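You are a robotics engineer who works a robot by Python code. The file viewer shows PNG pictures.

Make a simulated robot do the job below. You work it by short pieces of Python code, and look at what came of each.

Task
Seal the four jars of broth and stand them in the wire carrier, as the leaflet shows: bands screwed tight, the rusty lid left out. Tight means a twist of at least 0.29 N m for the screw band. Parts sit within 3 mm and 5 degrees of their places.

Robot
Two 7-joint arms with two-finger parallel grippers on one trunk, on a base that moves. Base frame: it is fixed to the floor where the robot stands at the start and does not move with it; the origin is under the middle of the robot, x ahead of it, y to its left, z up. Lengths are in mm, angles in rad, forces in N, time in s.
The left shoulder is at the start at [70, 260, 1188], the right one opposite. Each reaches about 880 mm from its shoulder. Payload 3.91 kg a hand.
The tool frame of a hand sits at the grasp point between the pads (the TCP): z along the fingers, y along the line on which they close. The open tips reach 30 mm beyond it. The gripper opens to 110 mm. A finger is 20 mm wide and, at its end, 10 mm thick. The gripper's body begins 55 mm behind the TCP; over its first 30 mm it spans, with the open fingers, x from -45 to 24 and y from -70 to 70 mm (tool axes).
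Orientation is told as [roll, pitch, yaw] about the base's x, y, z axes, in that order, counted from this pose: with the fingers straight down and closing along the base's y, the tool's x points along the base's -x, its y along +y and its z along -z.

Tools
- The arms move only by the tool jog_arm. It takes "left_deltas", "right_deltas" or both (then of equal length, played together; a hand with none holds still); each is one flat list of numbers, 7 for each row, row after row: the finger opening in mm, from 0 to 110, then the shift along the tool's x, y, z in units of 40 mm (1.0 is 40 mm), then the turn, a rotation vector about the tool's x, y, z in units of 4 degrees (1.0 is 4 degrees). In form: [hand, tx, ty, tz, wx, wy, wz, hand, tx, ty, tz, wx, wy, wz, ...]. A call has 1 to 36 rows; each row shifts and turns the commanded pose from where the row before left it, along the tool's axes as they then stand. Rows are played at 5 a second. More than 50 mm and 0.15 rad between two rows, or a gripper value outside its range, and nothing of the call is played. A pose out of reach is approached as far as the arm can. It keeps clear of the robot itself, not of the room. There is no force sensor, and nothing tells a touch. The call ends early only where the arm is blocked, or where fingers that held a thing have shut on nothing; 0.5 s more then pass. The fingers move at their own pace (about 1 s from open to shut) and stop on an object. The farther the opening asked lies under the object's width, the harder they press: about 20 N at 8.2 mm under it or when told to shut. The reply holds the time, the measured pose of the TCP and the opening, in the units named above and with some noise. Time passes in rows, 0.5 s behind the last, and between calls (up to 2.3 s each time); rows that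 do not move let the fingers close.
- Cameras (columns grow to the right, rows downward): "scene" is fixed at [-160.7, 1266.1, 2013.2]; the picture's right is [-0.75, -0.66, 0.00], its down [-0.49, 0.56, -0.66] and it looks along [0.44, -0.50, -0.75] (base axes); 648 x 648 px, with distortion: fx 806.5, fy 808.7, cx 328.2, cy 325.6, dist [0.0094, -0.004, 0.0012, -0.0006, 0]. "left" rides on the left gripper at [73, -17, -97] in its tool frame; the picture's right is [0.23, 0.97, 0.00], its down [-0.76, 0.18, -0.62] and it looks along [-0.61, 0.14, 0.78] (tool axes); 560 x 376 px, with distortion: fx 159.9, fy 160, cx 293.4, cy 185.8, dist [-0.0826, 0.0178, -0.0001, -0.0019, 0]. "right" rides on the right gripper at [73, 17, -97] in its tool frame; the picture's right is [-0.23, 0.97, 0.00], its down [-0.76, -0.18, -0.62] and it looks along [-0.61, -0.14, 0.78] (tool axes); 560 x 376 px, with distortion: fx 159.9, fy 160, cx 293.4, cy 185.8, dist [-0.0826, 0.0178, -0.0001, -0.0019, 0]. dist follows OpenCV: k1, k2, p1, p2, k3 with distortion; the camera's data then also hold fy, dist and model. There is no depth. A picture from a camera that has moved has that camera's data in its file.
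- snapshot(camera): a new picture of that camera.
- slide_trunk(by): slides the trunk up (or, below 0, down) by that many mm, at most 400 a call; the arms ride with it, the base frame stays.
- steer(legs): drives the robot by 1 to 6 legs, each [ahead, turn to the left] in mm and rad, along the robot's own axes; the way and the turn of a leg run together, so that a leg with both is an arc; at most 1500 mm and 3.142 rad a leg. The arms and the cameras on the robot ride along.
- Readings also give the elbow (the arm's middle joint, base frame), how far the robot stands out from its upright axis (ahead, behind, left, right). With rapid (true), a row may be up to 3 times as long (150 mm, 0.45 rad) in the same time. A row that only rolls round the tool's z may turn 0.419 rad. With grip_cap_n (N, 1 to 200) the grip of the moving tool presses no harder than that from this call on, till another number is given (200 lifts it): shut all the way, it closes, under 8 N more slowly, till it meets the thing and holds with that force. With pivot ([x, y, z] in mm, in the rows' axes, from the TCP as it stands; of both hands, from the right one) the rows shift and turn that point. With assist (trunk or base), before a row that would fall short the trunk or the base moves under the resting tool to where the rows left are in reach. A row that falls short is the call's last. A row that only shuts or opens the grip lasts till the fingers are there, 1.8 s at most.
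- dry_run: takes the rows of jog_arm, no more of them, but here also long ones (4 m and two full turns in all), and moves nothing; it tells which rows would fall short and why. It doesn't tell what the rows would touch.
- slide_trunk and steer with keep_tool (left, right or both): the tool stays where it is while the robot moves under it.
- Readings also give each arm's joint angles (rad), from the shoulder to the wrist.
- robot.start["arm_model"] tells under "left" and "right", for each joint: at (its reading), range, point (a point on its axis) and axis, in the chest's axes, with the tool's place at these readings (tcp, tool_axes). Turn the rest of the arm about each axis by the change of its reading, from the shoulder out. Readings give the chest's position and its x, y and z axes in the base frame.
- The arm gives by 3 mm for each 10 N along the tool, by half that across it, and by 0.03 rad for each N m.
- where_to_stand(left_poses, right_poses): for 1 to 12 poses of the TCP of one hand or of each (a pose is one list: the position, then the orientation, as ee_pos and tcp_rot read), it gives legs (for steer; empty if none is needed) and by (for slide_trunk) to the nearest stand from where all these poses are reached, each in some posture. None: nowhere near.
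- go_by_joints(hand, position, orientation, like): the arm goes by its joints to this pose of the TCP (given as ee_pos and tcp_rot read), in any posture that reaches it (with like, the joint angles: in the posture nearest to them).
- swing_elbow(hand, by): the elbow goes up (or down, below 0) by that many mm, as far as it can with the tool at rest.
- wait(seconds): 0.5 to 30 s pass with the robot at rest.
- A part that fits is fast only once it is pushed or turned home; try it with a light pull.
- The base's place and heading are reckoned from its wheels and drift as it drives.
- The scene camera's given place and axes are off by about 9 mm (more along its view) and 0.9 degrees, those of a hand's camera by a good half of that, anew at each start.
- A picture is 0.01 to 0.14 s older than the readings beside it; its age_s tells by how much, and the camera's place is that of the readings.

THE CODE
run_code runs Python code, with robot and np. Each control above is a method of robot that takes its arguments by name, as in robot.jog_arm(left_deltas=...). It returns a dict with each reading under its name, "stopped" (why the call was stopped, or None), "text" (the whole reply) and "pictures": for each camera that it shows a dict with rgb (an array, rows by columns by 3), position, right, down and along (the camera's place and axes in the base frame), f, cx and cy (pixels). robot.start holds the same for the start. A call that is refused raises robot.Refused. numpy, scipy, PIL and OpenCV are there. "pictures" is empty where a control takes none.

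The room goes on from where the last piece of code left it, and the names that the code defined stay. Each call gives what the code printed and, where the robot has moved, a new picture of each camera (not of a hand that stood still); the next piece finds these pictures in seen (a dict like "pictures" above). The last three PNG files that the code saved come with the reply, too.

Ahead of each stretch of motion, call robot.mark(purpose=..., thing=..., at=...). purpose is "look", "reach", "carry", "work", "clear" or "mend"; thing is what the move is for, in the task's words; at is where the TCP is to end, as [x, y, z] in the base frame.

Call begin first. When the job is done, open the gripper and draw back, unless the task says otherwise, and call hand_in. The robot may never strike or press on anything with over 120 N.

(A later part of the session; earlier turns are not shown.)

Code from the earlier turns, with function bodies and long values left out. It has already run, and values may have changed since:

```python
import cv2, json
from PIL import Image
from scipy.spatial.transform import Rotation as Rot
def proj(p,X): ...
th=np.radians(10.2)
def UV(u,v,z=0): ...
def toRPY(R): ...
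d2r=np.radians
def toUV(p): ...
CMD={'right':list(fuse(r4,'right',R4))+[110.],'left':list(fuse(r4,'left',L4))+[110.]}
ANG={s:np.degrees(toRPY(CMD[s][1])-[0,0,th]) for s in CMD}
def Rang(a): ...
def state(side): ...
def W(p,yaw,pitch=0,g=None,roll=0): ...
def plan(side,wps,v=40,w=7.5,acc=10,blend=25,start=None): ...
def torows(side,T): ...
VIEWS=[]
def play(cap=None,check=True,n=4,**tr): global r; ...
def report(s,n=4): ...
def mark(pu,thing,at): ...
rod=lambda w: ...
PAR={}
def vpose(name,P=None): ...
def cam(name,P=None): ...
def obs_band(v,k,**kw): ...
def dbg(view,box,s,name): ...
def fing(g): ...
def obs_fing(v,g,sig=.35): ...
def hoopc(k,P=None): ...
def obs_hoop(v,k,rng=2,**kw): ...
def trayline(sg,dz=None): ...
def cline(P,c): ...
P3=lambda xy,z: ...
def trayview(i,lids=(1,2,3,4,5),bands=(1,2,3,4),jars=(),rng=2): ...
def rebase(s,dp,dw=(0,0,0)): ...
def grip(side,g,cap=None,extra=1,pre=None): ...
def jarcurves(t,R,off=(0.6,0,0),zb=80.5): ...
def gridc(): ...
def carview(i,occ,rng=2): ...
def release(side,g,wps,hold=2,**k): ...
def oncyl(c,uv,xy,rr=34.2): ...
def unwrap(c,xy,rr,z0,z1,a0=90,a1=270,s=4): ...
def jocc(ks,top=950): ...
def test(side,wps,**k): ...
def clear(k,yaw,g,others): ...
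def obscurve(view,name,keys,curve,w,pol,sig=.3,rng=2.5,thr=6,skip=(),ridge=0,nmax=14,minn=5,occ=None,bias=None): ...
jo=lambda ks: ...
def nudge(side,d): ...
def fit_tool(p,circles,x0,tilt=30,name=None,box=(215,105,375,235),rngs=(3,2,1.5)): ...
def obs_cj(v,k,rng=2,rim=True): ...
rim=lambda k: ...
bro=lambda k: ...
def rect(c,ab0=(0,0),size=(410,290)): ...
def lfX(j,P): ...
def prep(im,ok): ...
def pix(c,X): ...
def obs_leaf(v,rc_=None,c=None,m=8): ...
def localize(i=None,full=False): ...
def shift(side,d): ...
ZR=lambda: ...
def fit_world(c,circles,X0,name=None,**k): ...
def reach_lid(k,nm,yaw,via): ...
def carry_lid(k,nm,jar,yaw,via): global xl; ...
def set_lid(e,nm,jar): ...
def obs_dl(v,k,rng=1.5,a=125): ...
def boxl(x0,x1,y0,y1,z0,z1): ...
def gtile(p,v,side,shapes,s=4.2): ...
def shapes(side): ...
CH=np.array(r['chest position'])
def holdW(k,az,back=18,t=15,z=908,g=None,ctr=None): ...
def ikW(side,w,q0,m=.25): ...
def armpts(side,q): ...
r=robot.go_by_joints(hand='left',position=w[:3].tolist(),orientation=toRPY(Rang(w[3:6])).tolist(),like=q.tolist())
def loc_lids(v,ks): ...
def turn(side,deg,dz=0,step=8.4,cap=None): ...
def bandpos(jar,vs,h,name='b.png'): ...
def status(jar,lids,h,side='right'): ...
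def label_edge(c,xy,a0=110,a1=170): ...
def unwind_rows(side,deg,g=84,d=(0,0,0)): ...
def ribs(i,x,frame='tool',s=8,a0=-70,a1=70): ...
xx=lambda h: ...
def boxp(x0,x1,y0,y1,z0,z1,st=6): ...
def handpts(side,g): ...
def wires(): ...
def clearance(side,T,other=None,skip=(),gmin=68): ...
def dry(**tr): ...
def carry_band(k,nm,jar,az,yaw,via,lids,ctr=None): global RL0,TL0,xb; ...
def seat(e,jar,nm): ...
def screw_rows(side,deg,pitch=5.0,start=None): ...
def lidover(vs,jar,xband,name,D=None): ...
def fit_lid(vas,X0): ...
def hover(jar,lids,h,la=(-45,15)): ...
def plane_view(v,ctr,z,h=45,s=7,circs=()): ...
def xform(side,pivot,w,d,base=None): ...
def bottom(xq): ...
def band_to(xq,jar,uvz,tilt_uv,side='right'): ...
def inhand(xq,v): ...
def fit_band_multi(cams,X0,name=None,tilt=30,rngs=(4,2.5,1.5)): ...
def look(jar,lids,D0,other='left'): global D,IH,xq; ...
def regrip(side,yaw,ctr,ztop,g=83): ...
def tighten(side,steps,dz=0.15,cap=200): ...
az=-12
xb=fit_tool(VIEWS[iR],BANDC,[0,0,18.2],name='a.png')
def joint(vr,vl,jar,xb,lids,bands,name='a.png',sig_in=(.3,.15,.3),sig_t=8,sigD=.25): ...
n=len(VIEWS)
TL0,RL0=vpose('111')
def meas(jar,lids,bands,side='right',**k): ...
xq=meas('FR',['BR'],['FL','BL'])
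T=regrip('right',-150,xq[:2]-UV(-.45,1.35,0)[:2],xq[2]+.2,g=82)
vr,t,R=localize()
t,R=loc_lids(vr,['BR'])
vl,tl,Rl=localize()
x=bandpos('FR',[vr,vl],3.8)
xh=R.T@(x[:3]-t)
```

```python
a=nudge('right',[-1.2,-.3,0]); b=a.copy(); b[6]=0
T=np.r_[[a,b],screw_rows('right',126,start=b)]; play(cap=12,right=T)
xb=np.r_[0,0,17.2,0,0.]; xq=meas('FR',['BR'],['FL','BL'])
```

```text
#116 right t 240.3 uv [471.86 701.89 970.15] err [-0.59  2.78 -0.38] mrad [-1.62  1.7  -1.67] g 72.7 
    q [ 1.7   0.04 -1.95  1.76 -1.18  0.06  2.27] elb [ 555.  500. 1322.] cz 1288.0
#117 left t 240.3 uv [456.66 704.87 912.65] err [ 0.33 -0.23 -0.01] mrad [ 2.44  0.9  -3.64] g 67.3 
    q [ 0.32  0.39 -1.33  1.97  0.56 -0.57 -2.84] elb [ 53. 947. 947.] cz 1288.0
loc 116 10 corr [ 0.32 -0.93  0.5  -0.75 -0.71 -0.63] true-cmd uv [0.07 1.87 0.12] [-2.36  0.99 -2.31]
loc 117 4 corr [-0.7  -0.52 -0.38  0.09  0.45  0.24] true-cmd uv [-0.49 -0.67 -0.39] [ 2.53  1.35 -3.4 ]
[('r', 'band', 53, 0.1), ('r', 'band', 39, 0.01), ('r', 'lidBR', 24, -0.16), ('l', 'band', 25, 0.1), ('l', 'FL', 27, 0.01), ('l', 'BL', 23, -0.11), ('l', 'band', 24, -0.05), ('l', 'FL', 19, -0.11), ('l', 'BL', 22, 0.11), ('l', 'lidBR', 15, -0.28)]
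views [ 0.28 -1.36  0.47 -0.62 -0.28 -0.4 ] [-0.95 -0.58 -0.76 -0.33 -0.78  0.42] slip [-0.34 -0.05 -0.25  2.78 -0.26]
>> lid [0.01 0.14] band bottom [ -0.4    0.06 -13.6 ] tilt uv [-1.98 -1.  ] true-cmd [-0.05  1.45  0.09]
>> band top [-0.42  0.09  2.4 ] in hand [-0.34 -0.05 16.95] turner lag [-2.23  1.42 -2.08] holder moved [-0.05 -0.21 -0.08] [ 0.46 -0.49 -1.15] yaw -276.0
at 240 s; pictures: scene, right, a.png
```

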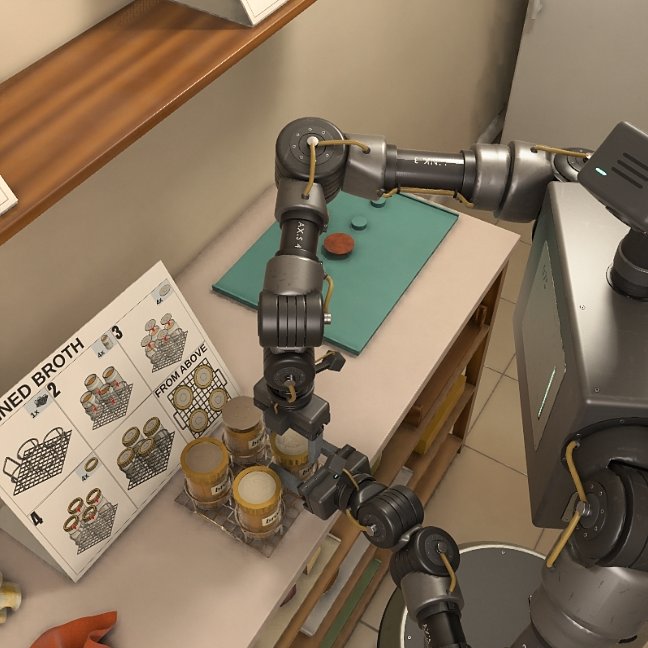

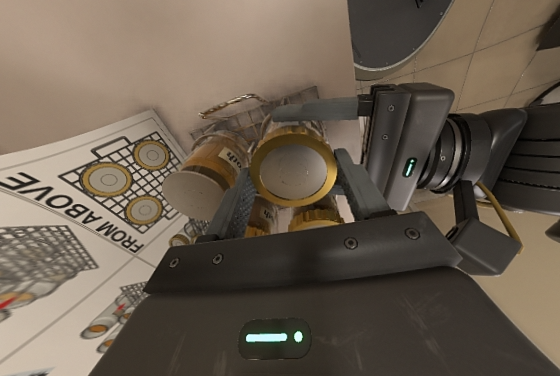

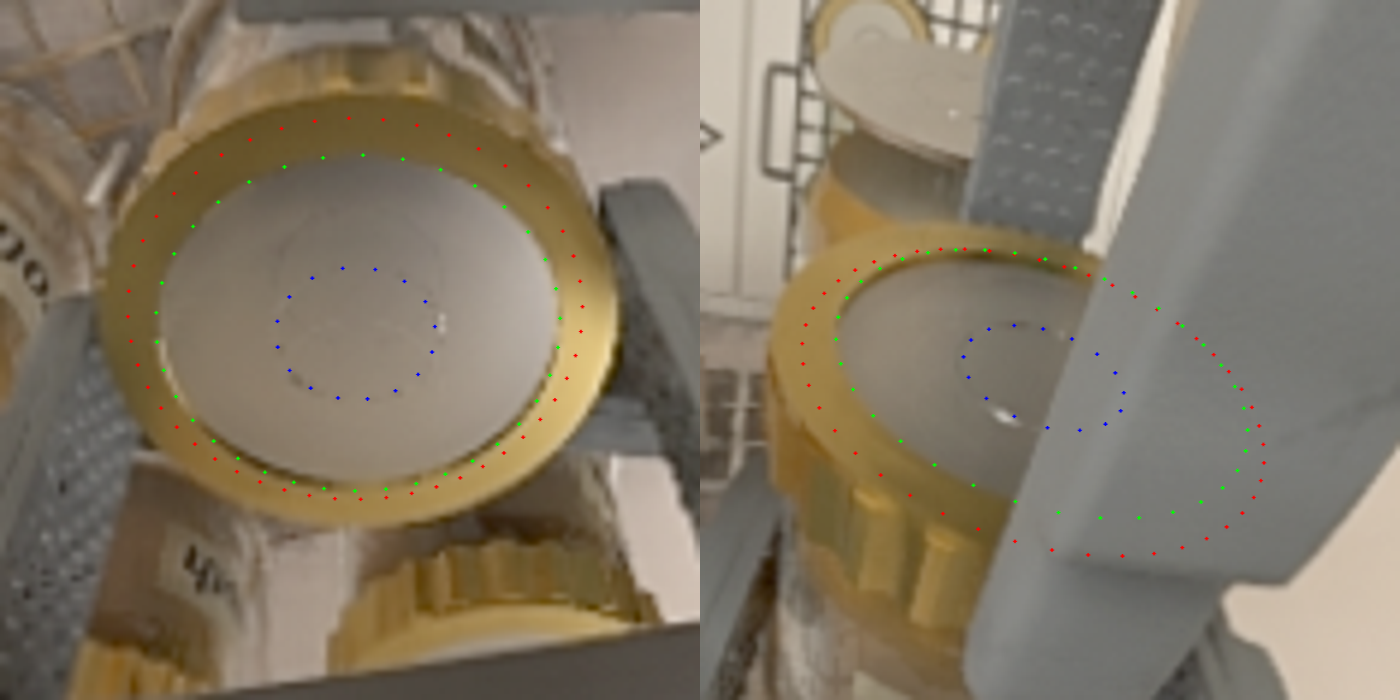

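```python
TL0,RL0=vpose('117')
mark('work','third screw band, turned tight',CMD['right'][0])
tighten('right',[3,5,5,4,3,2])
xq=meas('FR',['BR'],['FL','BL'])
```

```text
#118 right t 241.8 uv [471.38 701.43 970.6 ] err [-0.98  2.25  0.23] mrad [ 2.09 -0.19 14.73] g 72.8 
    q [ 1.66  0.05 -1.9   1.76 -1.24  0.03  2.62] elb [ 562.  498. 1316.] cz 1287.8
#119 left t 241.8 uv [455.68 704.8  912.38] err [-0.63 -0.47 -0.28] mrad [  1.59   1.01 -18.5 ] g 67.2 
    q [ 0.33  0.4  -1.33  1.98  0.54 -0.57 -2.83] elb [ 53. 951. 949.] cz 1287.8
loc 118 4 corr [ 0.23 -0.72  0.33  0.04 -0.39 -0.9 ] true-cmd uv [-0.46  1.63  0.55] [ 2.13 -0.58 13.83]
loc 119 2 corr [-0.39 -0.29 -0.31 -0.07  0.37  0.22] true-cmd uv [-1.14 -0.57 -0.59] [  1.52   1.38 -18.28]
[('r', 'band', 56, 0.01), ('r', 'FL', 5, 0.31), ('r', 'band', 41, -0.09), ('r', 'lidBR', 11, -0.2), ('l', 'band', 17, 0.14), ('l', 'FL', 26, 0.04), ('l', 'BL', 23, -0.0), ('l', 'band', 23, 0.03), ('l', 'FL', 18, -0.08), ('l', 'BL', 21, 0.1), ('l', 'lidBR', 6, -0.21)]
views [ 0.44 -0.77 -0.03 -0.19 -0.39 -0.65] [-0.53 -0.68 -0.56 -0.36 -0.83  0.39] slip [ 0.04 -0.09  0.22  2.    3.44]
>> lid [0.01 0.14] band bottom [ -0.6   -0.2  -14.11] tilt uv [-2.2 -1.1] true-cmd [-0.27  1.55  0.2 ]
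>> band top [-0.61 -0.16  1.89] in hand [ 0.04 -0.09 17.42] turner lag [ 1.9  -0.58 14.08] holder moved [-0.59 -0.24 -0.07] [ -0.88   0.08 -14.87] yaw -298.0
at 242 s; pictures: scene, right, a.png
```

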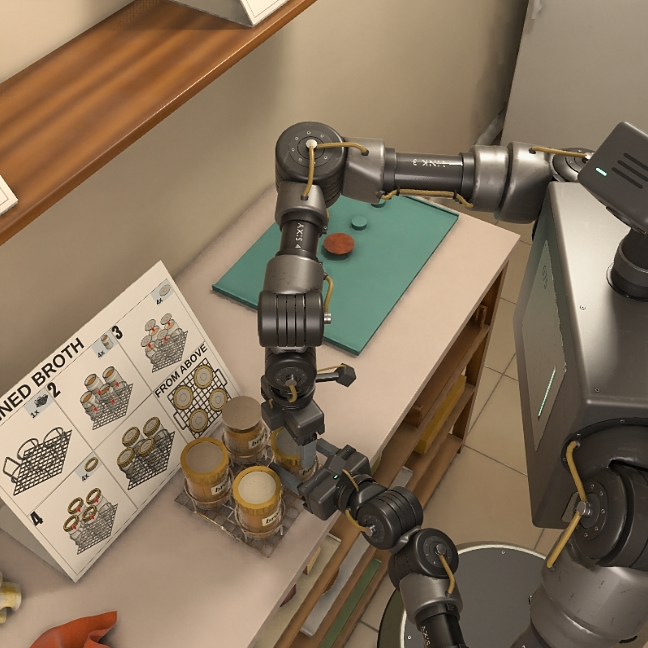

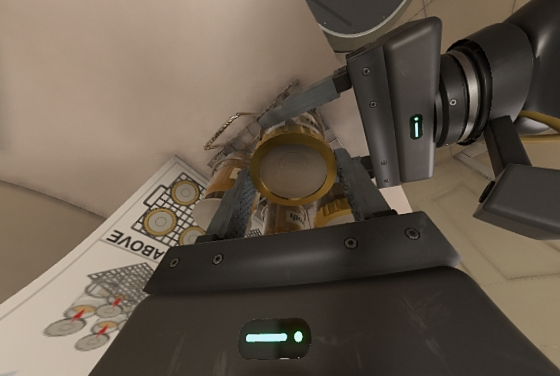

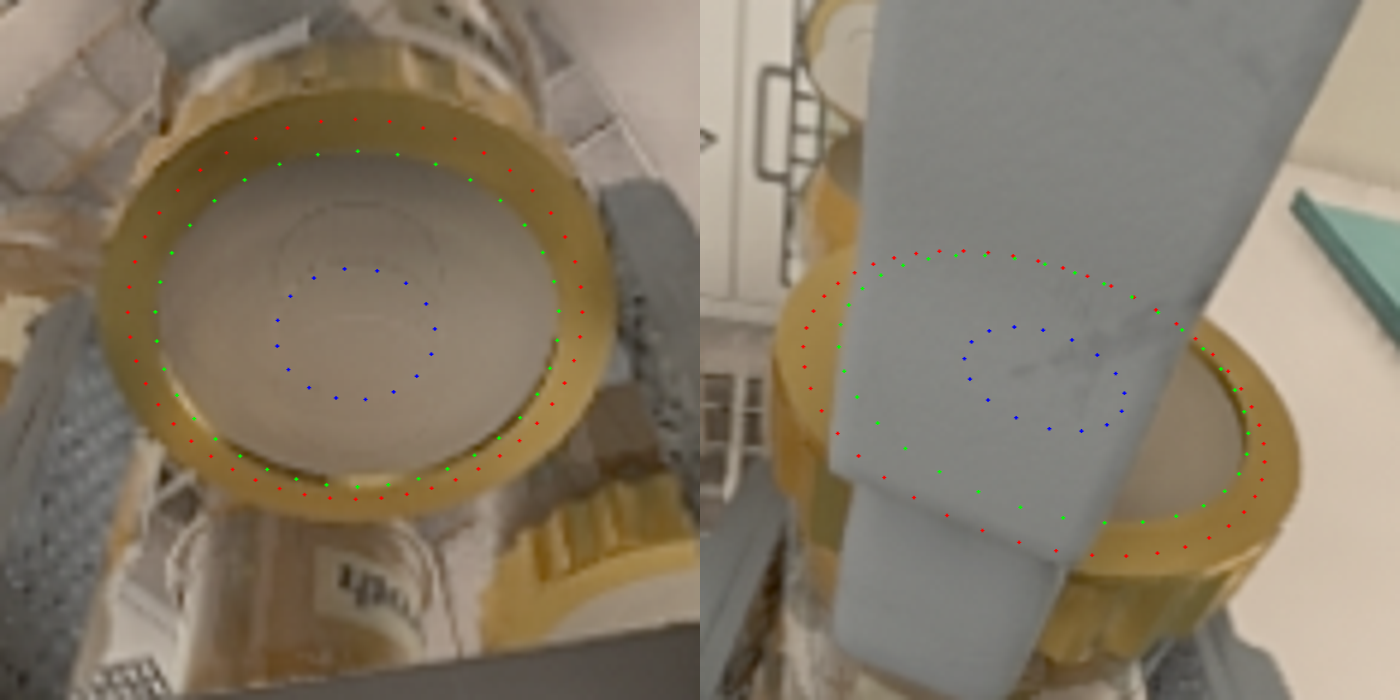

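```python
tighten('right',[1.5,1],dz=0)
xq=meas('FR',['BR'],['FL','BL'],name='c.png')
```

```text
#120 right t 242.4 uv [472.13 702.02 970.5 ] err [-0.35  2.96  0.12] mrad [ 2.28 -3.26 13.52] g 72.7 
    q [ 1.66  0.05 -1.89  1.75 -1.24  0.03  2.67] elb [ 561.  498. 1309.] cz 1287.8
#121 left t 242.4 uv [455.69 704.79 912.41] err [-0.62 -0.48 -0.25] mrad [  1.51   1.14 -16.18] g 66.9 
    q [ 0.33  0.4  -1.33  1.98  0.54 -0.57 -2.83] elb [ 53. 951. 949.] cz 1287.8
loc 120 4 corr [-0.03 -0.85 -0.22 -0.09  0.27 -0.98] true-cmd uv [ 0.    2.14 -0.1 ] [ 2.2  -2.99 12.54]
loc 121 2 corr [-0.38 -0.34 -0.29  0.01  0.36  0.15] true-cmd uv [-1.12 -0.63 -0.54] [  1.52   1.49 -16.04]
[('r', 'band', 53, 0.1), ('r', 'FL', 5, 0.08), ('r', 'band', 38, -0.0), ('r', 'lidBR', 12, -0.12), ('l', 'band', 20, 0.07), ('l', 'FL', 26, 0.12), ('l', 'BL', 23, -0.1), ('l', 'band', 22, -0.04), ('l', 'FL', 17, -0.07), ('l', 'BL', 21, 0.0)]
views [ 0.06 -1.1  -0.22 -0.2   0.38 -0.9 ] [-0.47 -0.59 -0.61 -0.31 -1.05  0.57] slip [ 0.36 -0.08  0.03 -0.31  5.05]
>> lid [0.01 0.14] band bottom [ -0.42  -0.15 -14.22] tilt uv [-2.67 -0.43] true-cmd [ 0.05  1.88 -0.1 ]
>> band top [-0.43 -0.11  1.78] in hand [ 0.36 -0.08 17.23] turner lag [ 2.08 -2.88 12.62] holder moved [-0.51 -0.16 -0.1 ] [ -0.9   -0.02 -12.39] yaw -300.5
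at 242 s; pictures: scene, c.png
```

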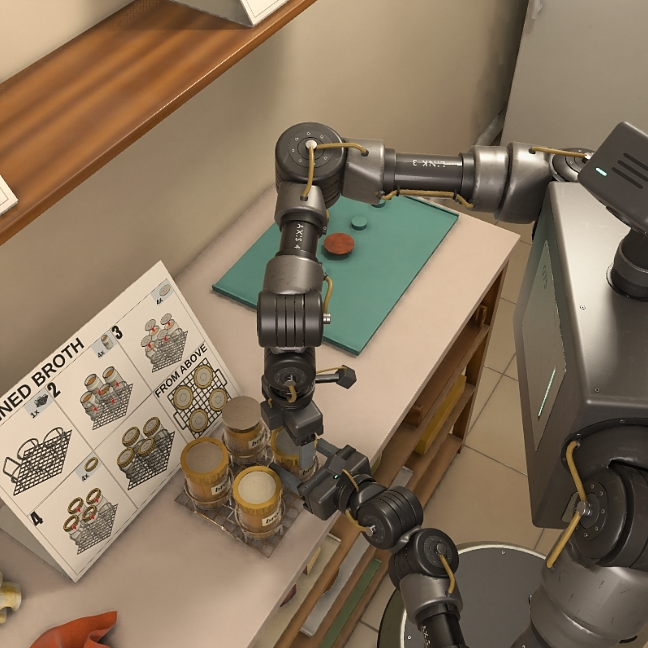

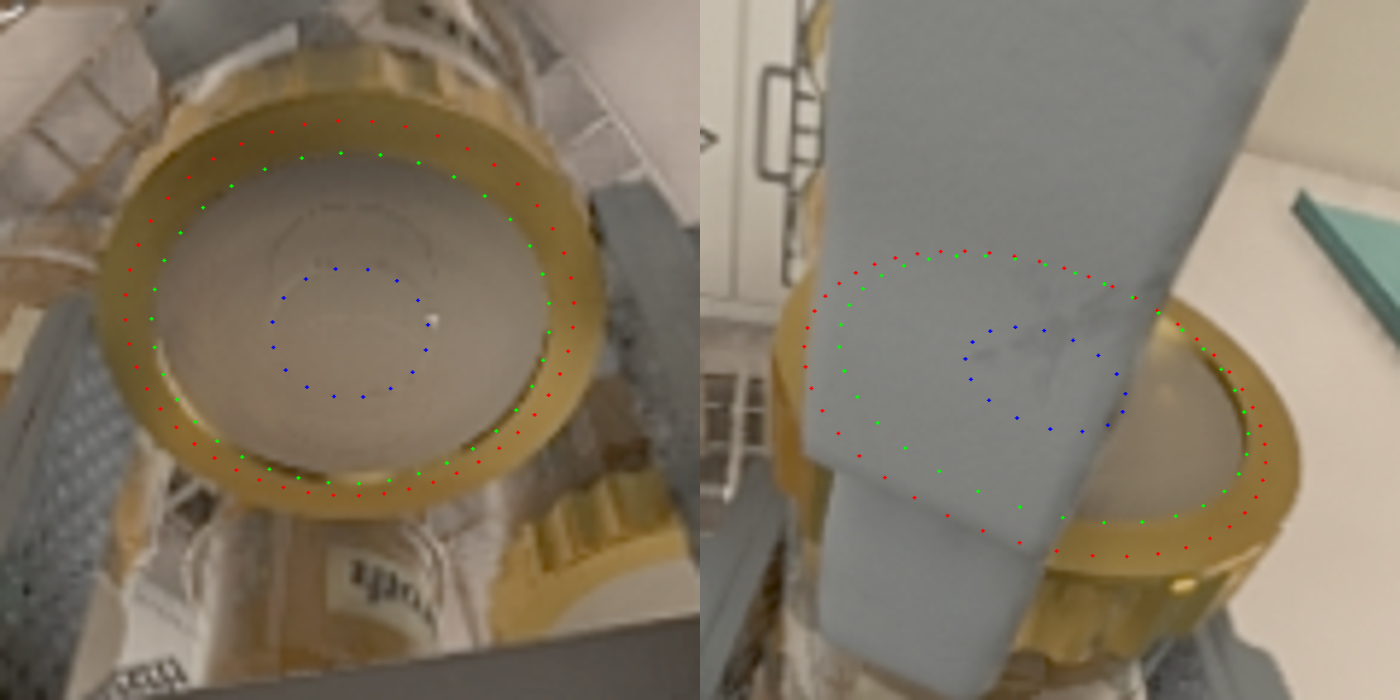

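```python
for i in range(95,122):
    p=VIEWS[i]; s=p['side']; print(i,s,np.round(Rot.from_matrix(p['R']@p['cmd'][1].T).as_rotvec()*1000,1),p['r'][s+'_joint angles'],p['r'][s+'_tcp_rot'],p['g'])
```

```text
95 left [-0.5 -1.2  2.8] [0.782, 0.731, -1.405, 1.702, -0.173, 0.244, -2.311] [0.0, 1.311, 2.45] 67.2
96 right [-2.6  2.7 22. ] [1.651, -0.201, -1.918, 1.302, -1.239, 0.173, 2.107] [0.003, 0.003, 1.613] 71.8
97 left [ -0.1  -0.2 -19. ] [0.792, 0.726, -1.41, 1.686, -0.187, 0.269, -2.314] [0.003, 1.31, 2.43] 67.1
98 right [-0.   0.9  1.1] [1.651, 1.684, -2.178, 1.609, -1.042, -0.028, -1.372] [-0.001, 0.0, -2.788] 92.4
99 left [ 2.9  0.7 -2.2] [0.185, 0.517, -1.344, 2.204, 0.672, -0.574, -3.012] [-0.011, 1.308, 3.097] 84.0
100 right [ 1.4  0.9 -0.8] [1.648, 1.684, -2.18, 1.602, -1.038, -0.023, -1.377] [-0.002, 0.0, -2.79] 71.7
101 right [-1.2 -1.1 -2.9] [1.78, 0.028, -1.977, 1.787, -1.138, 0.12, -2.775] [-0.003, 0.0, 0.436] 71.7
102 left [ 3.   1.4 -1.4] [0.319, 0.393, -1.326, 1.977, 0.559, -0.578, -2.847] [-0.011, 1.308, 3.099] 84.0
103 left [ 2.3  1.  -2.6] [0.319, 0.393, -1.326, 1.977, 0.557, -0.576, -2.845] [-0.009, 1.308, 3.099] 67.3
104 right [-1.4 -0.9 -4. ] [1.78, 0.028, -1.977, 1.787, -1.138, 0.122, -2.773] [-0.003, 0.0, 0.436] 71.7
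105 left [ 2.3  1.  -2.6] [0.319, 0.393, -1.326, 1.977, 0.557, -0.576, -2.845] [-0.009, 1.308, 3.099] 67.3
106 right [-1.3 -2.5 -5.7] [1.773, -0.035, -2.004, 1.707, -1.178, 0.183, -2.796] [-0.076, 0.017, 0.433] 71.7
107 left [ 1.9  1.  -2.6] [0.319, 0.393, -1.326, 1.977, 0.557, -0.576, -2.843] [-0.009, 1.308, 3.099] 67.3
108 right [-2.5 -3.5 -4.3] [1.761, -0.012, -2.004, 1.728, -1.159, 0.152, -2.796] [-0.052, 0.01, 0.434] 71.7
109 left [ 2.3  1.  -2.7] [0.319, 0.393, -1.326, 1.977, 0.557, -0.576, -2.845] [-0.009, 1.308, 3.099] 67.3
110 right [-2.3 -4.1 -2.9] [1.751, 0.023, -1.997, 1.772, -1.127, 0.098, -2.786] [-0.006, -0.001, 0.438] 71.7
111 left [ 2.3  1.  -2.7] [0.321, 0.393, -1.326, 1.976, 0.557, -0.576, -2.843] [-0.009, 1.308, 3.099] 67.3
112 right [ 1.5 -0.6 -1.6] [1.663, 0.051, -1.888, 1.751, -1.248, 0.037, 2.67] [-0.003, 0.001, 1.222] 71.7
113 left [ 2.1  1.4 -3.2] [0.319, 0.393, -1.326, 1.972, 0.555, -0.572, -2.841] [-0.009, 1.308, 3.099] 67.3
114 right [-1.3 -2.5  7.1] [1.859, -0.042, -2.185, 1.794, -0.908, 0.15, 0.15] [0.002, 0.0, -2.433] 81.8
115 left [ 2.6  1.6 -2.2] [0.319, 0.393, -1.326, 1.977, 0.559, -0.578, -2.847] [-0.009, 1.308, 3.099] 67.3
116 right [-1.6  1.7 -1.7] [1.696, 0.037, -1.948, 1.759, -1.183, 0.058, 2.267] [0.001, 0.001, 1.641] 72.7
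117 left [ 2.4  0.9 -3.6] [0.319, 0.393, -1.326, 1.972, 0.557, -0.572, -2.843] [-0.009, 1.308, 3.097] 67.3
118 right [ 2.1 -0.2 14.7] [1.663, 0.051, -1.897, 1.756, -1.236, 0.03, 2.625] [0.001, -0.002, 1.275] 72.8
119 left [  1.6   1.  -18.5] [0.326, 0.401, -1.33, 1.976, 0.538, -0.569, -2.826] [-0.006, 1.308, 3.086] 67.2
120 right [ 2.3 -3.3 13.5] [1.66, 0.051, -1.892, 1.754, -1.243, 0.028, 2.667] [-0.002, -0.002, 1.232] 72.7
121 left [  1.5   1.1 -16.2] [0.325, 0.4, -1.33, 1.976, 0.541, -0.569, -2.829] [-0.005, 1.307, 3.09] 66.9
at 242 s; pictures: none, as the robot has not moved
```

```python
def unwrap(i,xy,r_,z0,z1,a0,a1,s=8,dz=.2):
    c=cam(str(i)); A,Z=np.meshgrid(d2r(np.arange(a0,a1,1/s))+th,np.arange(z1,z0,-dz))
    uv=proj(c,np.c_[xy[0]+r_*np.cos(A.ravel()),xy[1]+r_*np.sin(A.ravel()),Z.ravel()]).reshape(*A.shape,2).astype(np.float32)
    return cv2.remap(c['rgb'].astype(np.float32),uv[...,0],uv[...,1],cv2.INTER_CUBIC)
def show(ims,name,s=8):
    o=[]
    for im in ims:
        im=np.clip((im-im.mean())*2+120,0,255).astype(np.uint8).copy()
        for a in range(0,im.shape[1],10*s): cv2.line(im,(a,0),(a,10),(0,0,255),1)
        o.append(im)
    Image.fromarray(np.concatenate(o)).save(name)
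Cs={116:(-.42,.09),118:(-.61,-.16),120:(-.43,-.11)}
xy={k:PAR['CFR']+UV(*v,0)[:2] for k,v in Cs.items()}
show([unwrap(k+1,xy[k],36.8,934,956,120,240) for k in Cs]+[unwrap(k+1,xy[k],34.2,890,920,120,240) for k in Cs],'a.png')
show([unwrap(k,xy[k],36.8,934,956,190,310) for k in Cs]+[unwrap(k,xy[k],34.2,890,920,190,310) for k in Cs],'b.png')
Image.fromarray(np.concatenate([cv2.resize(VIEWS[i]['rgb'][60:260,200:400].astype(np.uint8),(600,600),interpolation=cv2.INTER_CUBIC) for i in (117,119,121)],1)).save('c.png')
```

```text
at 242 s; pictures: a.png, b.png, c.png
```

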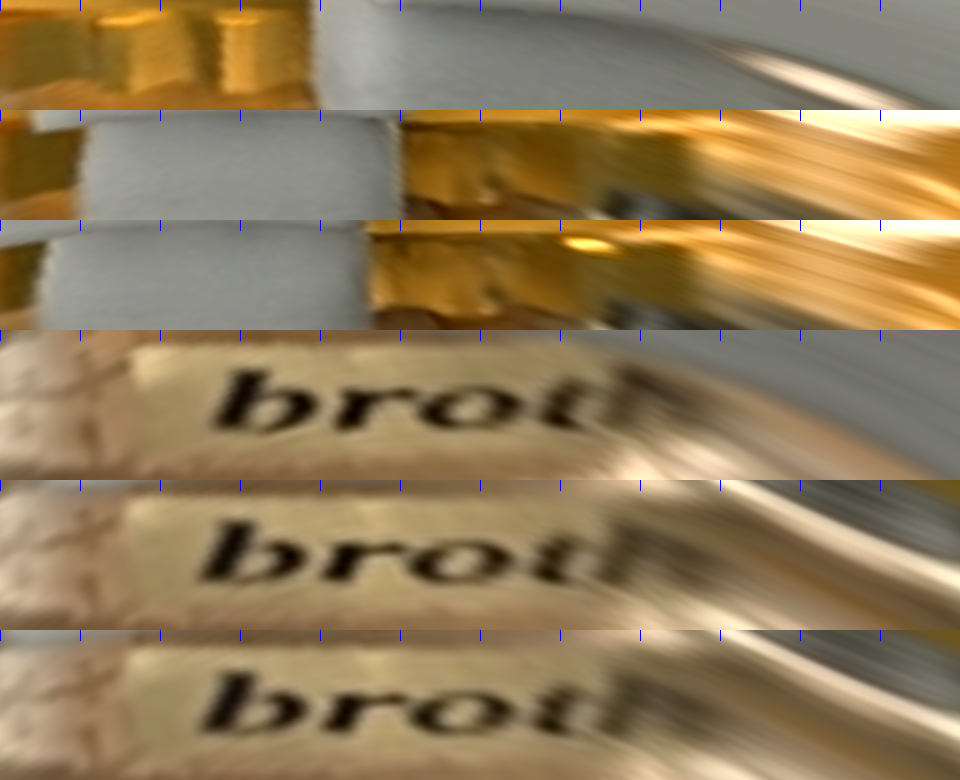

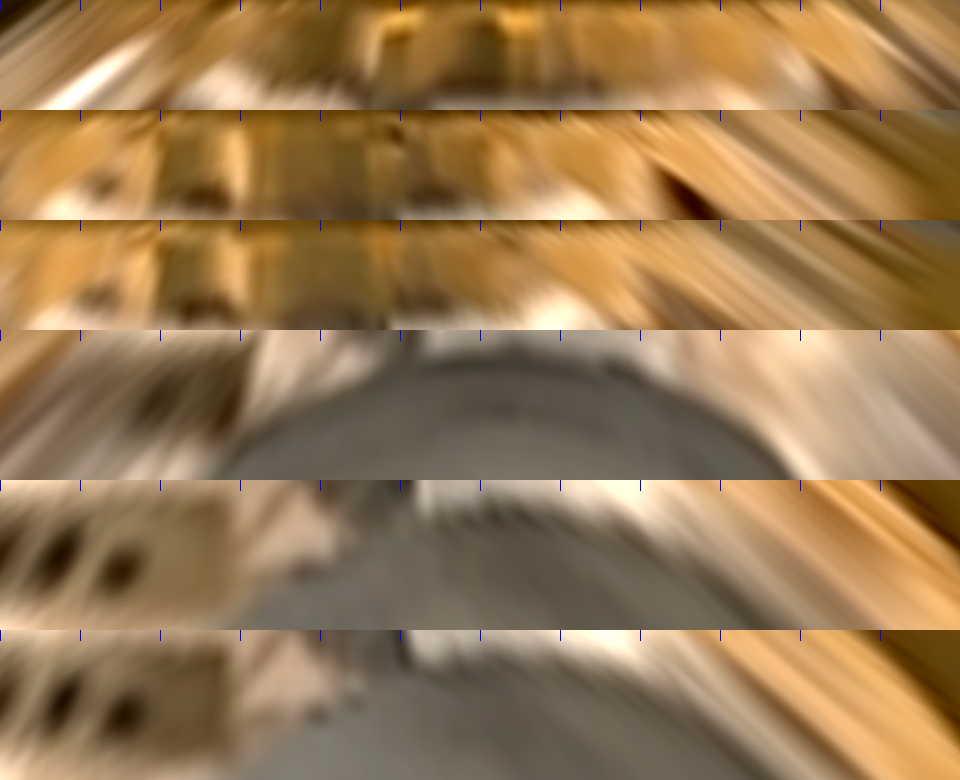

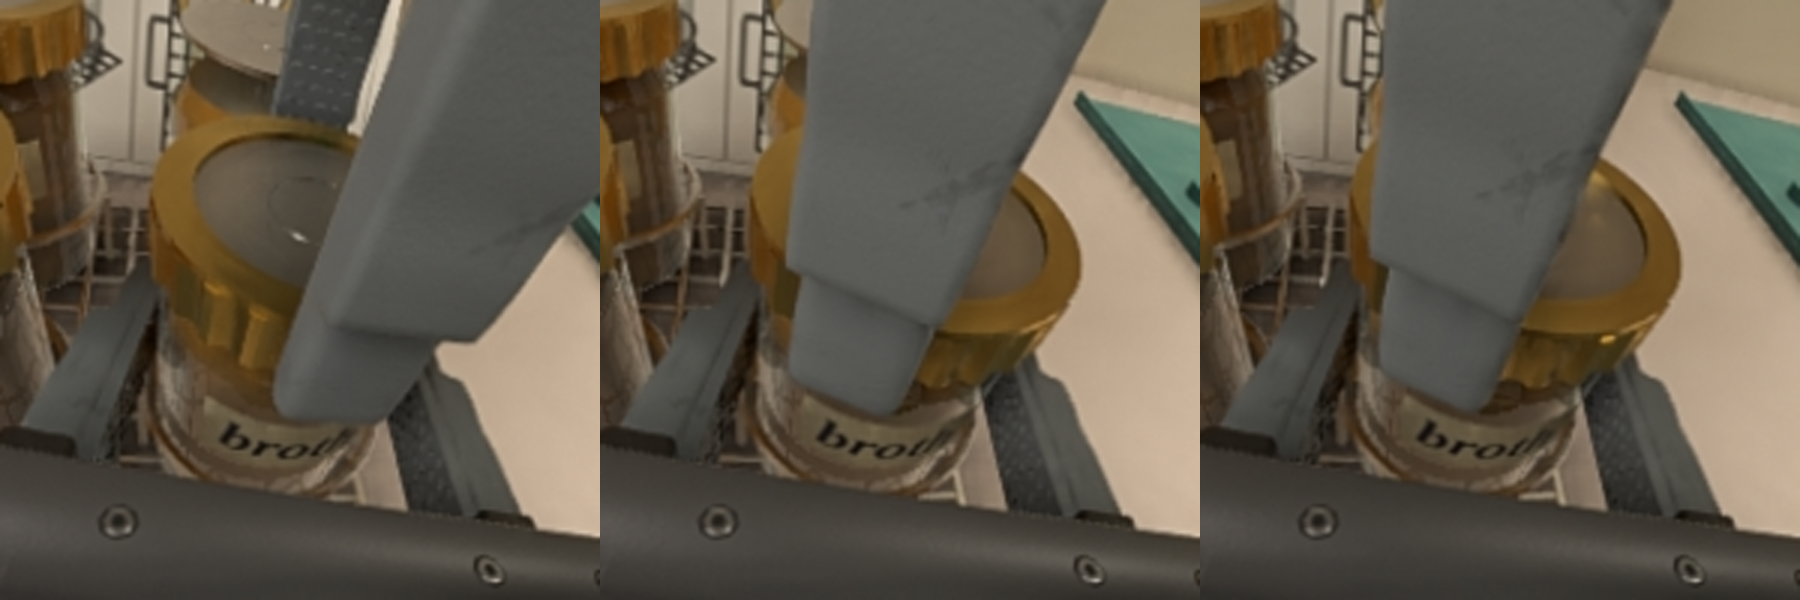

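```python
print([ (j['range']) for j in robot.start['arm_model']['left']['joints']] if 'joints' in robot.start['arm_model']['left'] else robot.start['arm_model']['left'])
CB=PAR['CBR']; aL=state('left'); aL[6]=84
for yw in (200,260,320,350,400):
    wp=[holdW('FR',az,back=95),W(UV(400,760,1020),190,35),W(UV(480,760,1030),(190+yw)/2,5),W(P3(CB,1010),yw),W(P3(CB,972),yw)]
    print(yw,test('left',wp,start=aL))
    q,e_=ikW('left',wp[-1],[1.2,0.3,-1.5,1.0,-1,0,-2.9+d2r(yw-168)]); print('   ',q,e_,armpts('left',q).tolist())
qR=np.array(r['right_joint angles'])
for a_ in (72,76,80,85,90):
  for t in (15,25):
    for k in (-1,0):
        w_=holdW('BR',a_,t=t); w_[5]+=360*k
        q,e_=ikW('right',w_,[0.7,0.7,-1.4,1.7,0,0,-2.0+(-k-1)*6.28]); 
        if k==-1: print(a_,t,w_[5],q,round(e_,3),armpts('right',q).tolist())
```

```text
{'at': [-0.16773, 2.19301, 0.1885, 2.03139, -1.25472, 0.5339, 2.23263], 'range': [[-1.15192, 2.96706], [-0.40143, 2.56563], [-2.56563, 2.56563], [0.03491, 2.51327], [-1.46608, 1.46608], [-2.00713, 2.00713], [-3.00197, 3.00197]], 'point': [[69.9, 187.5, 0.1], [69.9, 259.9, 0.1], [80.9, 352.1, 65.4], [137.5, 563.9, 217.3], [350.5, 478.4, 170.9], [374.7, 509.6, 104.2], [374.7, 509.6, 49.2]], 'axis': [[0.0, -1.0, -0.0002], [0.986, 0.0, -0.1668], [-0.0972, -0.8124, -0.5749], [0.0517, 0.5728, -0.8181], [-0.5288, -0.6792, -0.5089], [-0.7891, 0.6142, 0.0002], [0.0001, -0.0002, 1.0]], 'slides': [False, False, False, False, False, False, False], 'tcp': [374.7, 509.6, -85.8], 'tool_axes': [[-1.0, -0.0004, 0.0001], [-0.0004, 1.0, 0.0002], [-0.0001, 0.0002, -1.0]]}
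200 left hand would fall short: row 5, 6, 7, 8, 9, 10, 11, 14, 16, 17, 18, 19, 20 (row 5: joint 7 at its end (1 is at the shoulder); short by 12.0 mm and 0.105 rad; the last pose is in reach with the trun
    [ 1.63 -0.15 -1.88  1.22 -1.22  0.15 -0.28] 0.20601023740952681 [[368.0, 874.0, 1298.0], [534.0, 719.0, 1239.0], [547.0, 722.0, 1163.0], [556.0, 712.0, 973.0]]
260 left hand would fall short: row 5, 6, 7, 8, 9, 10, 11, 12, 13, 14, 15, 16, 17 (row 5: joint 7 at its end (1 is at the shoulder); short by 12.0 mm and 0.105 rad; the last pose is in reach with the trun
    [ 1.63 -0.15 -1.88  1.22 -1.22  0.15  0.77] 0.20593423306051922 [[368.0, 874.0, 1298.0], [534.0, 719.0, 1239.0], [547.0, 722.0, 1163.0], [556.0, 712.0, 973.0]]
320 left hand would fall short: row 5, 6, 7, 8, 9, 10, 11, 12, 13, 14, 15, 16, 17, 18, 19, 20, 21, 22, 24, 28 (row 5: joint 7 at its end (1 is at the shoulder); short by 12.0 mm and 0.087 rad; no clear po
    [ 1.63 -0.15 -1.88  1.22 -1.22  0.15  1.82] 0.20579427365532948 [[368.0, 874.0, 1298.0], [534.0, 719.0, 1239.0], [547.0, 722.0, 1163.0], [556.0, 712.0, 973.0]]
350 left hand would fall short: row 5, 6, 7, 8, 9, 10, 11, 12, 13, 14, 15, 16, 17, 18, 19, 20, 21, 23, 28, 29, 30 (row 5: joint 7 at its end (1 is at the shoulder); short by 14.0 mm and 0.105 rad; the las
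    [ 1.63 -0.15 -1.88  1.22 -1.22  0.15  2.34] 0.20574533104412268 [[368.0, 874.0, 1298.0], [534.0, 719.0, 1239.0], [547.0, 722.0, 1163.0], [556.0, 712.0, 973.0]]
400 left hand would fall short: row 4, 5, 6, 7, 8, 9, 10, 11, 12, 13, 14, 15, 16, 17, 18, 19, 20, 21, 22, 23, 24, 25, 26, 27, 28, 29, 30, 31, 32, 33, 34, 35, 36 (row 4: joint 7 at its end (1 is at the sho
    [ 1.63 -0.15 -1.88  1.22 -1.22  0.15  3.21] 0.2057403799444849 [[368.0, 874.0, 1298.0], [534.0, 719.0, 1239.0], [547.0, 722.0, 1163.0], [556.0, 712.0, 973.0]]
72 15 -108.0 [ 0.61  0.69 -1.35  1.84  0.19 -0.28 -2.33] 0.0 [[487.0, 206.0, 1035.0], [501.0, 430.0, 967.0], [510.0, 507.0, 962.0], [567.0, 681.0, 913.0]]
72 25 -108.0 [ 0.75  0.71 -1.41  1.9   0.01 -0.47 -2.16] 0.0 [[515.0, 215.0, 1064.0], [520.0, 442.0, 1007.0], [514.0, 518.0, 996.0], [567.0, 682.0, 916.0]]
76 15 -104.0 [ 0.64  0.71 -1.35  1.81  0.13 -0.2  -2.3 ] 0.0 [[494.0, 205.0, 1044.0], [516.0, 426.0, 971.0], [523.0, 503.0, 962.0], [568.0, 681.0, 913.0]]
76 25 -104.0 [ 0.78  0.72 -1.42  1.88 -0.04 -0.38 -2.15] 0.0 [[521.0, 213.0, 1072.0], [533.0, 439.0, 1012.0], [526.0, 515.0, 996.0], [568.0, 682.0, 916.0]]
80 15 -100.0 [ 0.7   0.72 -1.4   1.78  0.1  -0.12 -2.27] 0.0 [[505.0, 205.0, 1056.0], [531.0, 424.0, 976.0], [537.0, 500.0, 962.0], [569.0, 681.0, 913.0]]
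80 25 -100.0 [ 0.8   0.73 -1.41  1.85 -0.1  -0.29 -2.15] 0.0 [[525.0, 213.0, 1078.0], [545.0, 437.0, 1016.0], [539.0, 512.0, 996.0], [569.0, 682.0, 916.0]]
85 15 -95.0 [ 0.74  0.73 -1.42  1.74  0.04 -0.01 -2.24] 0.0 [[514.0, 207.0, 1066.0], [549.0, 423.0, 981.0], [554.0, 498.0, 962.0], [571.0, 680.0, 913.0]]
85 25 -95.0 [ 0.8   0.73 -1.37  1.81 -0.19 -0.18 -2.16] 0.0 [[526.0, 213.0, 1080.0], [561.0, 437.0, 1021.0], [556.0, 510.0, 996.0], [571.0, 681.0, 916.0]]
90 15 -90.0 [ 0.78  0.73 -1.43  1.69 -0.02  0.1  -2.24] 0.0 [[521.0, 211.0, 1074.0], [566.0, 423.0, 986.0], [572.0, 497.0, 962.0], [572.0, 680.0, 913.0]]
90 25 -90.0 [ 0.85  0.73 -1.4   1.76 -0.23 -0.07 -2.17] 0.0 [[535.0, 217.0, 1091.0], [576.0, 438.0, 1026.0], [572.0, 509.0, 996.0], [572.0, 681.0, 916.0]]
at 242 s; pictures: scene
```

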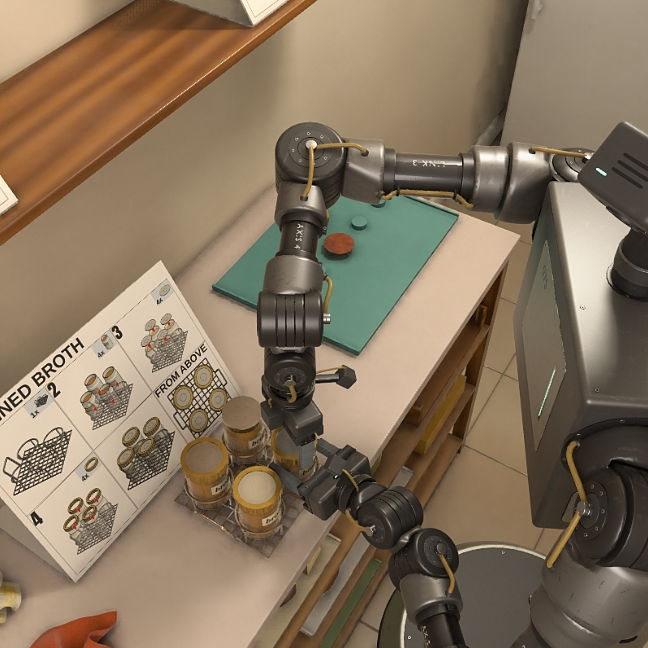

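```python
def pose6(w): return [float(x) for x in np.r_[w[:3],toRPY(Rang(w[3:6]))]]
print(CH,r['chest position'])
o=robot.where_to_stand(left_poses=[pose6(W(P3(CB,z),y)) for z in (970,1010) for y in (120,200,280)],right_poses=[pose6(holdW('BR',80)),pose6(holdW('BR',80,back=100))]); print(o['text'])
o=robot.where_to_stand(left_poses=[pose6(holdW('BR',75)),pose6(holdW('BR',75,back=100))],right_poses=[pose6(W(P3(CB,z),y)) for z in (970,1010) for y in (-120,0,120)]); print(o['text'])
for dz in (-150,-100,-50,0,50,100,140):
    out=[]
    for z in (970,1010):
        for m in (0.02,.1,.2):
            w_=W(P3(CB,z-dz),200); q,e_=ikW('left',w_,[1.6,-.1,-1.8,1.2,-1.2,0.1,-.3],m); out.append(round(float(e_),3))
    print(dz,out,ikW('left',W(P3(CB,970-dz),200),[1.6,-.1,-1.8,1.2,-1.2,0.1,-.3],.02)[0])
```

```text
[ -44.6  525.3 1285.5] [-44.4, 527.0, 1287.8]
legs: [[0.0, -0.262]]
by: 0.0
legs: None
by: None
-150 [0.0, 0.0, 0.114, 0.0, 0.0, 0.126] [ 1.9  -0.28 -1.83  1.01 -1.45  0.45 -0.4 ]
-100 [0.0, 0.0, 0.108, 0.0, 0.0, 0.112] [ 1.79 -0.27 -1.82  1.02 -1.42  0.34 -0.38]
-50 [0.0, 0.0, 0.11, 0.0, 0.0, 0.108] [ 1.7  -0.28 -1.86  1.02 -1.36  0.27 -0.37]
0 [0.0, 0.0, 0.12, 0.0, 0.0, 0.112] [ 1.61 -0.29 -1.91  0.97 -1.3   0.23 -0.39]
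50 [0.0, 0.004, 0.135, 0.0, 0.0, 0.122] [ 1.51 -0.31 -1.94  0.88 -1.26  0.17 -0.44]
100 [0.0, 0.038, 0.156, 0.0, 0.01, 0.138] [ 1.4  -0.35 -1.99  0.74 -1.21  0.15 -0.52]
140 [0.02, 0.07, 0.179, 0.0, 0.038, 0.156] [ 1.28 -0.38 -1.93  0.57 -1.21  0.05 -0.67]
at 242 s; pictures: scene
```

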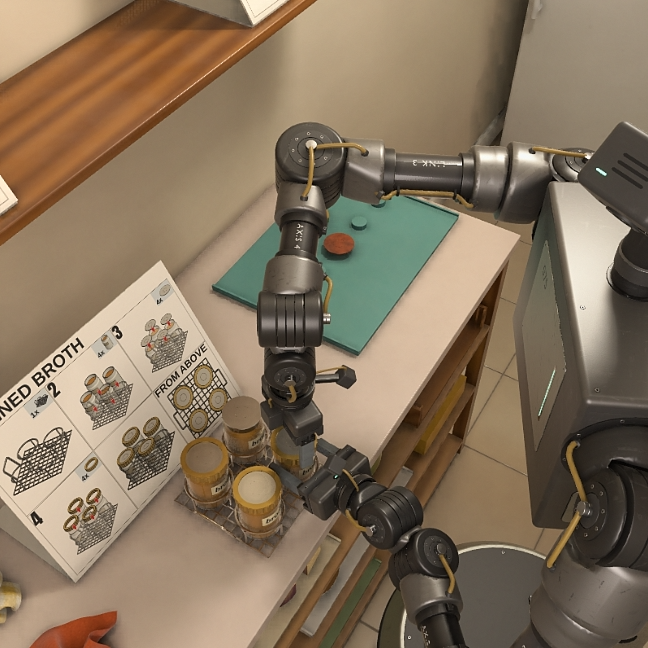

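```python
def spin(T,y0):
    """rows whose roll slot means a spin about the tool's own axis (anticlockwise from behind) -> true rpy rows"""
    T=T.copy()
    for a in T:
        R=Rang([0,a[4],a[5]])@rod([0,0,-d2r(a[3])]); an=np.degrees(toRPY(R)-[0,0,th]); an[2]+=360*np.round((y0-an[2])/360); y0=an[2]; a[3:6]=an
    return T
def thin(T): return T[np.unique(np.linspace(0,len(T)-1,36).round().astype(int))] if len(T)>36 else T
PW=UV(450,850,1035)
for sp in (57,100,147):
  for mid in (UV(375,770,1000),UV(400,780,1015)):
    wp=[holdW('FR',az,back=92),W(mid,168,45,roll=sp*.6),W(PW,168,0,roll=sp)]
    TL=spin(plan('left',wp,start=aL,v=30,w=7.5,acc=7,blend=25),168)
    T2=plan('left',[W(P3(CB,1012),TL[-1,5]),W(P3(CB,972),TL[-1,5])],start=TL[-1])
    T3=screw_rows('left',165,start=T2[-1])
    print(sp,TL[-1,3:6],dry(left=TL),clearance('left',TL)); print('    ',robot.dry_run(left_deltas=torows('left',thin(np.r_[TL,T2,T3])))['text'])
```

```text
57 [  0.   0. 225.] (20, 'left hand would fall short: row 14, 15, 16, 17, 18, 19 (row 14: joint 5, 6 at its end (1 is at the shoulder); short by 17.0 mm and 0.122 rad; another posture of the arm reaches the last pose; with assist the robot looks for a place from which the row') {'FR': (7.0, 0.5), 'FL': (4.9, 0.5), 'BR': (54.7, 0.5), 'BL': (45.3, 20.0), 'wire': (13.5, 0.5), 'top': (44.3, 0.5), 'leaf': (162.6, 0.5)}
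     left hand would fall short: row 12, 13, 14, 15, 16, 17, 18, 19, 20, 21, 22, 23, 24, 25, 26, 27, 28, 29, 30, 31, 32, 33, 34, 35, 36 (row 12: joint 5, 6 at its end (1 is at the shoulder); short by 33.0 mm and 0.244 rad; the last pose is in reach with the trunk moved by -350.0 mm; with assist the robot looks for a place from which the rows are in reach)
57 [  0.   0. 225.] (20, 'every row is in reach') {'FR': (7.0, 0.5), 'FL': (4.9, 0.5), 'BR': (54.7, 0.5), 'BL': (45.3, 20.0), 'wire': (13.5, 0.5), 'top': (44.3, 0.5), 'leaf': (162.6, 0.5)}
     left hand would fall short: row 20, 21, 22, 23, 24, 25, 26, 27, 28, 29, 30, 31, 32, 33, 34, 35, 36 (row 20: the arm would meet the other arm; short by 7.0 mm and 0.0 rad; the last pose is in reach with the trunk moved by -350.0 mm; with assist the robot looks for a place from which the rows are in reach)
100 [  0.   0. 268.] (24, 'left hand would fall short: row 17, 18, 19, 20, 21, 22, 23 (row 17: joint 5, 6 at its end (1 is at the shoulder); short by 12.0 mm and 0.105 rad; another posture of the arm reaches the last pose; with assist the robot looks for a place from which the') {'FR': (7.0, 0.5), 'FL': (4.9, 0.5), 'BR': (54.8, 0.5), 'BL': (45.0, 24.0), 'wire': (13.5, 0.5), 'top': (44.3, 0.5), 'leaf': (162.7, 0.5)}
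     left hand would fall short: row 13, 14, 15, 16, 17, 18, 19, 20, 21, 22, 23, 24, 25, 26, 27, 28, 29, 30, 31, 32, 33, 34, 35, 36 (row 13: joint 5, 6 at its end (1 is at the shoulder); short by 12.0 mm and 0.105 rad; the last pose is in reach with the trunk moved by -350.0 mm; with assist the robot looks for a place from which the rows are in reach)
100 [  0.   0. 268.] (24, 'every row is in reach') {'FR': (7.0, 0.5), 'FL': (4.9, 0.5), 'BR': (54.8, 0.5), 'BL': (45.0, 24.0), 'wire': (13.5, 0.5), 'top': (44.3, 0.5), 'leaf': (162.7, 0.5)}
     left hand would fall short: row 21, 22, 23, 24, 25, 26, 27, 28, 29, 30, 31, 32, 33, 34, 35, 36 (row 21: the arm would meet the other arm; short by 7.0 mm and 0.0 rad; the last pose is in reach with the trunk moved by -350.0 mm; with assist the robot looks for a place from which the rows are in reach)
147 [  0.   0. 315.] (29, 'every row is in reach') {'FR': (7.0, 0.5), 'FL': (4.9, 0.5), 'BR': (54.8, 0.5), 'BL': (56.9, 0.5), 'wire': (13.5, 0.5), 'top': (44.3, 0.5), 'leaf': (162.7, 0.5)}
     left hand would fall short: row 23, 24, 25, 26, 27, 28, 29, 30, 31, 32, 33, 34, 35, 36 (row 23: the arm would meet the other arm; short by 56.0 mm and 0.0 rad; the last pose is in reach with the trunk moved by -100.0 mm; with assist the robot looks for a place from which the rows are in reach)
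147 [  0.   0. 315.] (29, 'every row is in reach') {'FR': (7.0, 0.5), 'FL': (4.9, 0.5), 'BR': (54.8, 0.5), 'BL': (53.5, 23.0), 'wire': (13.5, 0.5), 'top': (44.3, 0.5), 'leaf': (162.7, 0.5)}
     left hand would fall short: row 23, 24, 25, 26, 27, 28, 29, 30, 31, 32, 33, 34, 35, 36 (row 23: the arm would meet the other arm; short by 56.0 mm and 0.0 rad; the last pose is in reach with the trunk moved by -100.0 mm; with assist the robot looks for a place from which the rows are in reach)
at 242 s; pictures: scene
```

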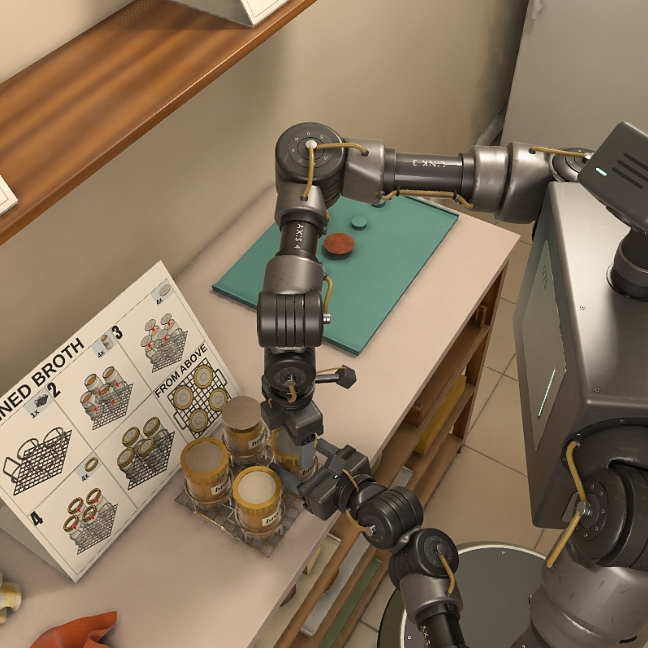

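```python
aR=state('right'); aR[6]=84
TR=np.r_[[aR]*2,plan('right',[shift('right',[0,0,40])*[1,1,1,1,1,1,np.nan],W(UV(550,550,1008),-262),W(P3(PAR['B4'],930),-172,0,92),W(P3(PAR['B4'],882.5),-170)],blend=18,v=38,w=8.4,acc=10,start=aR)]
print(dry(right=TR),clearance('right',TR))
def pad(T,m): return np.r_[T,np.repeat(T[-1:],m-len(T),0)]
def rs(T,n): return T[np.linspace(0,len(T)-1,n+1).round().astype(int)[1:]]
for sp in (57,100,147):
    mid=UV(400,780,1015)
    wp=[holdW('FR',az,back=92),W(mid,168,45,roll=sp*.6),W(PW,168,0,roll=sp)]
    TL=spin(plan('left',wp,start=aL,v=30,w=7.5,acc=7,blend=25),168)
    T2=plan('left',[W(P3(CB,1012),TL[-1,5]),W(P3(CB,972),TL[-1,5])],start=TL[-1])
    T3=screw_rows('left',165,start=T2[-1])
    A=np.r_[rs(TL,18),rs(T2,10),rs(T3,8)]; B=pad(rs(TR,14),36)
    print(sp,robot.dry_run(left_deltas=torows('left',A),right_deltas=torows('right',B))['text'])
```

```text
(26, 'every row is in reach') {'FR': (4.0, 0.5), 'FL': (40.2, 4.0), 'BR': (12.1, 0.5), 'BL': (74.9, 0.5), 'wire': (47.8, 2.0), 'top': (9.5, 26.0), 'leaf': (103.4, 10.5)}
57 every row is in reach
100 every row is in reach
147 every row is in reach
at 242 s; pictures: scene
```

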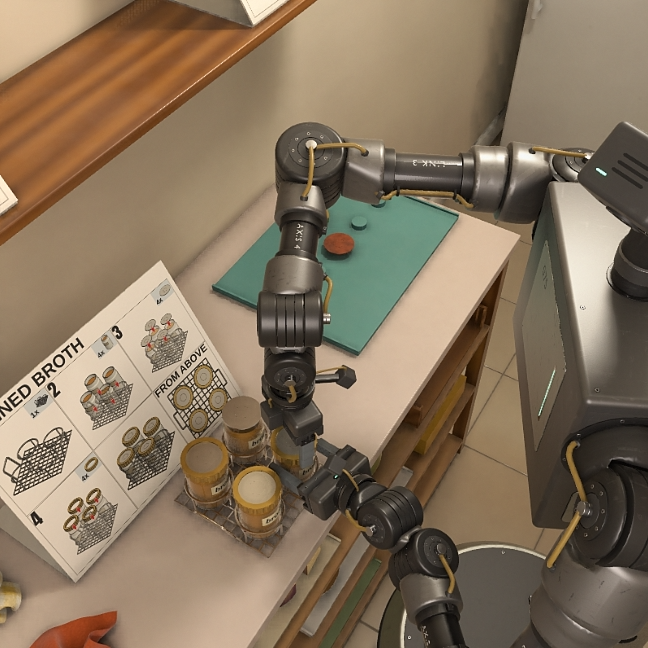

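```python
sp=57; PW=UV(450,850,1030)
wp=[holdW('FR',az,back=92),W(UV(400,780,1015),168,45,roll=sp*.6),W(PW,168,0,roll=sp)]
TL=spin(plan('left',wp,start=aL,v=30,w=7.5,acc=7,blend=25),168)
Tc=plan('right',[W(P3(PAR['B4'],925),-167),W(UV(600,480,1012),-40),W(P3(CB,1012),13),W(P3(CB,977),15)],start=TR[-1])
Ts=screw_rows('right',315,start=Tc[-1])
Th=plan('right',[W(P3(CB,1012),-300),W(UV(555,590,1000),-200,15),holdW('BR',80,back=100)-[0,0,0,0,0,360,0],holdW('BR',80)-[0,0,0,0,0,360,0]],start=Ts[-1])
B=np.r_[rs(TR,12),rs(Tc,14),rs(Ts,10)]; A=pad(rs(TL,14),36)
print(robot.dry_run(left_deltas=torows('left',A),right_deltas=torows('right',B))['text'])
print(clearance('right',np.r_[TR,Tc,Ts,Th]*[1,1,1,1,1,1,0],TL,gmin=72,skip=['FR','BR']))
B=np.r_[rs(plan('right',[shift('right',[0,0,40]),W(P3(CB,1012),-300),Ts[-1]]),10),rs(Th,26)]
print(robot.dry_run(left_deltas=torows('left',A),right_deltas=torows('right',B))['text'])
```

```text
every row is in reach
{'FL': (40.2, 4.0), 'BL': (10.5, 72.5), 'wire': (4.6, 117.0), 'top': (9.5, 26.0), 'leaf': (45.7, 117.0), 'hand': (17.1, 0.5)}
right hand would fall short: row 29, 30, 31, 32, 33 (row 29: the arm can't take that pose from this posture; short by 6.0 mm and 0.157 rad; another posture of the arm reaches the last pose; with assist the robot looks for a place from which the rows are in reach)
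at 242 s; pictures: scene
```

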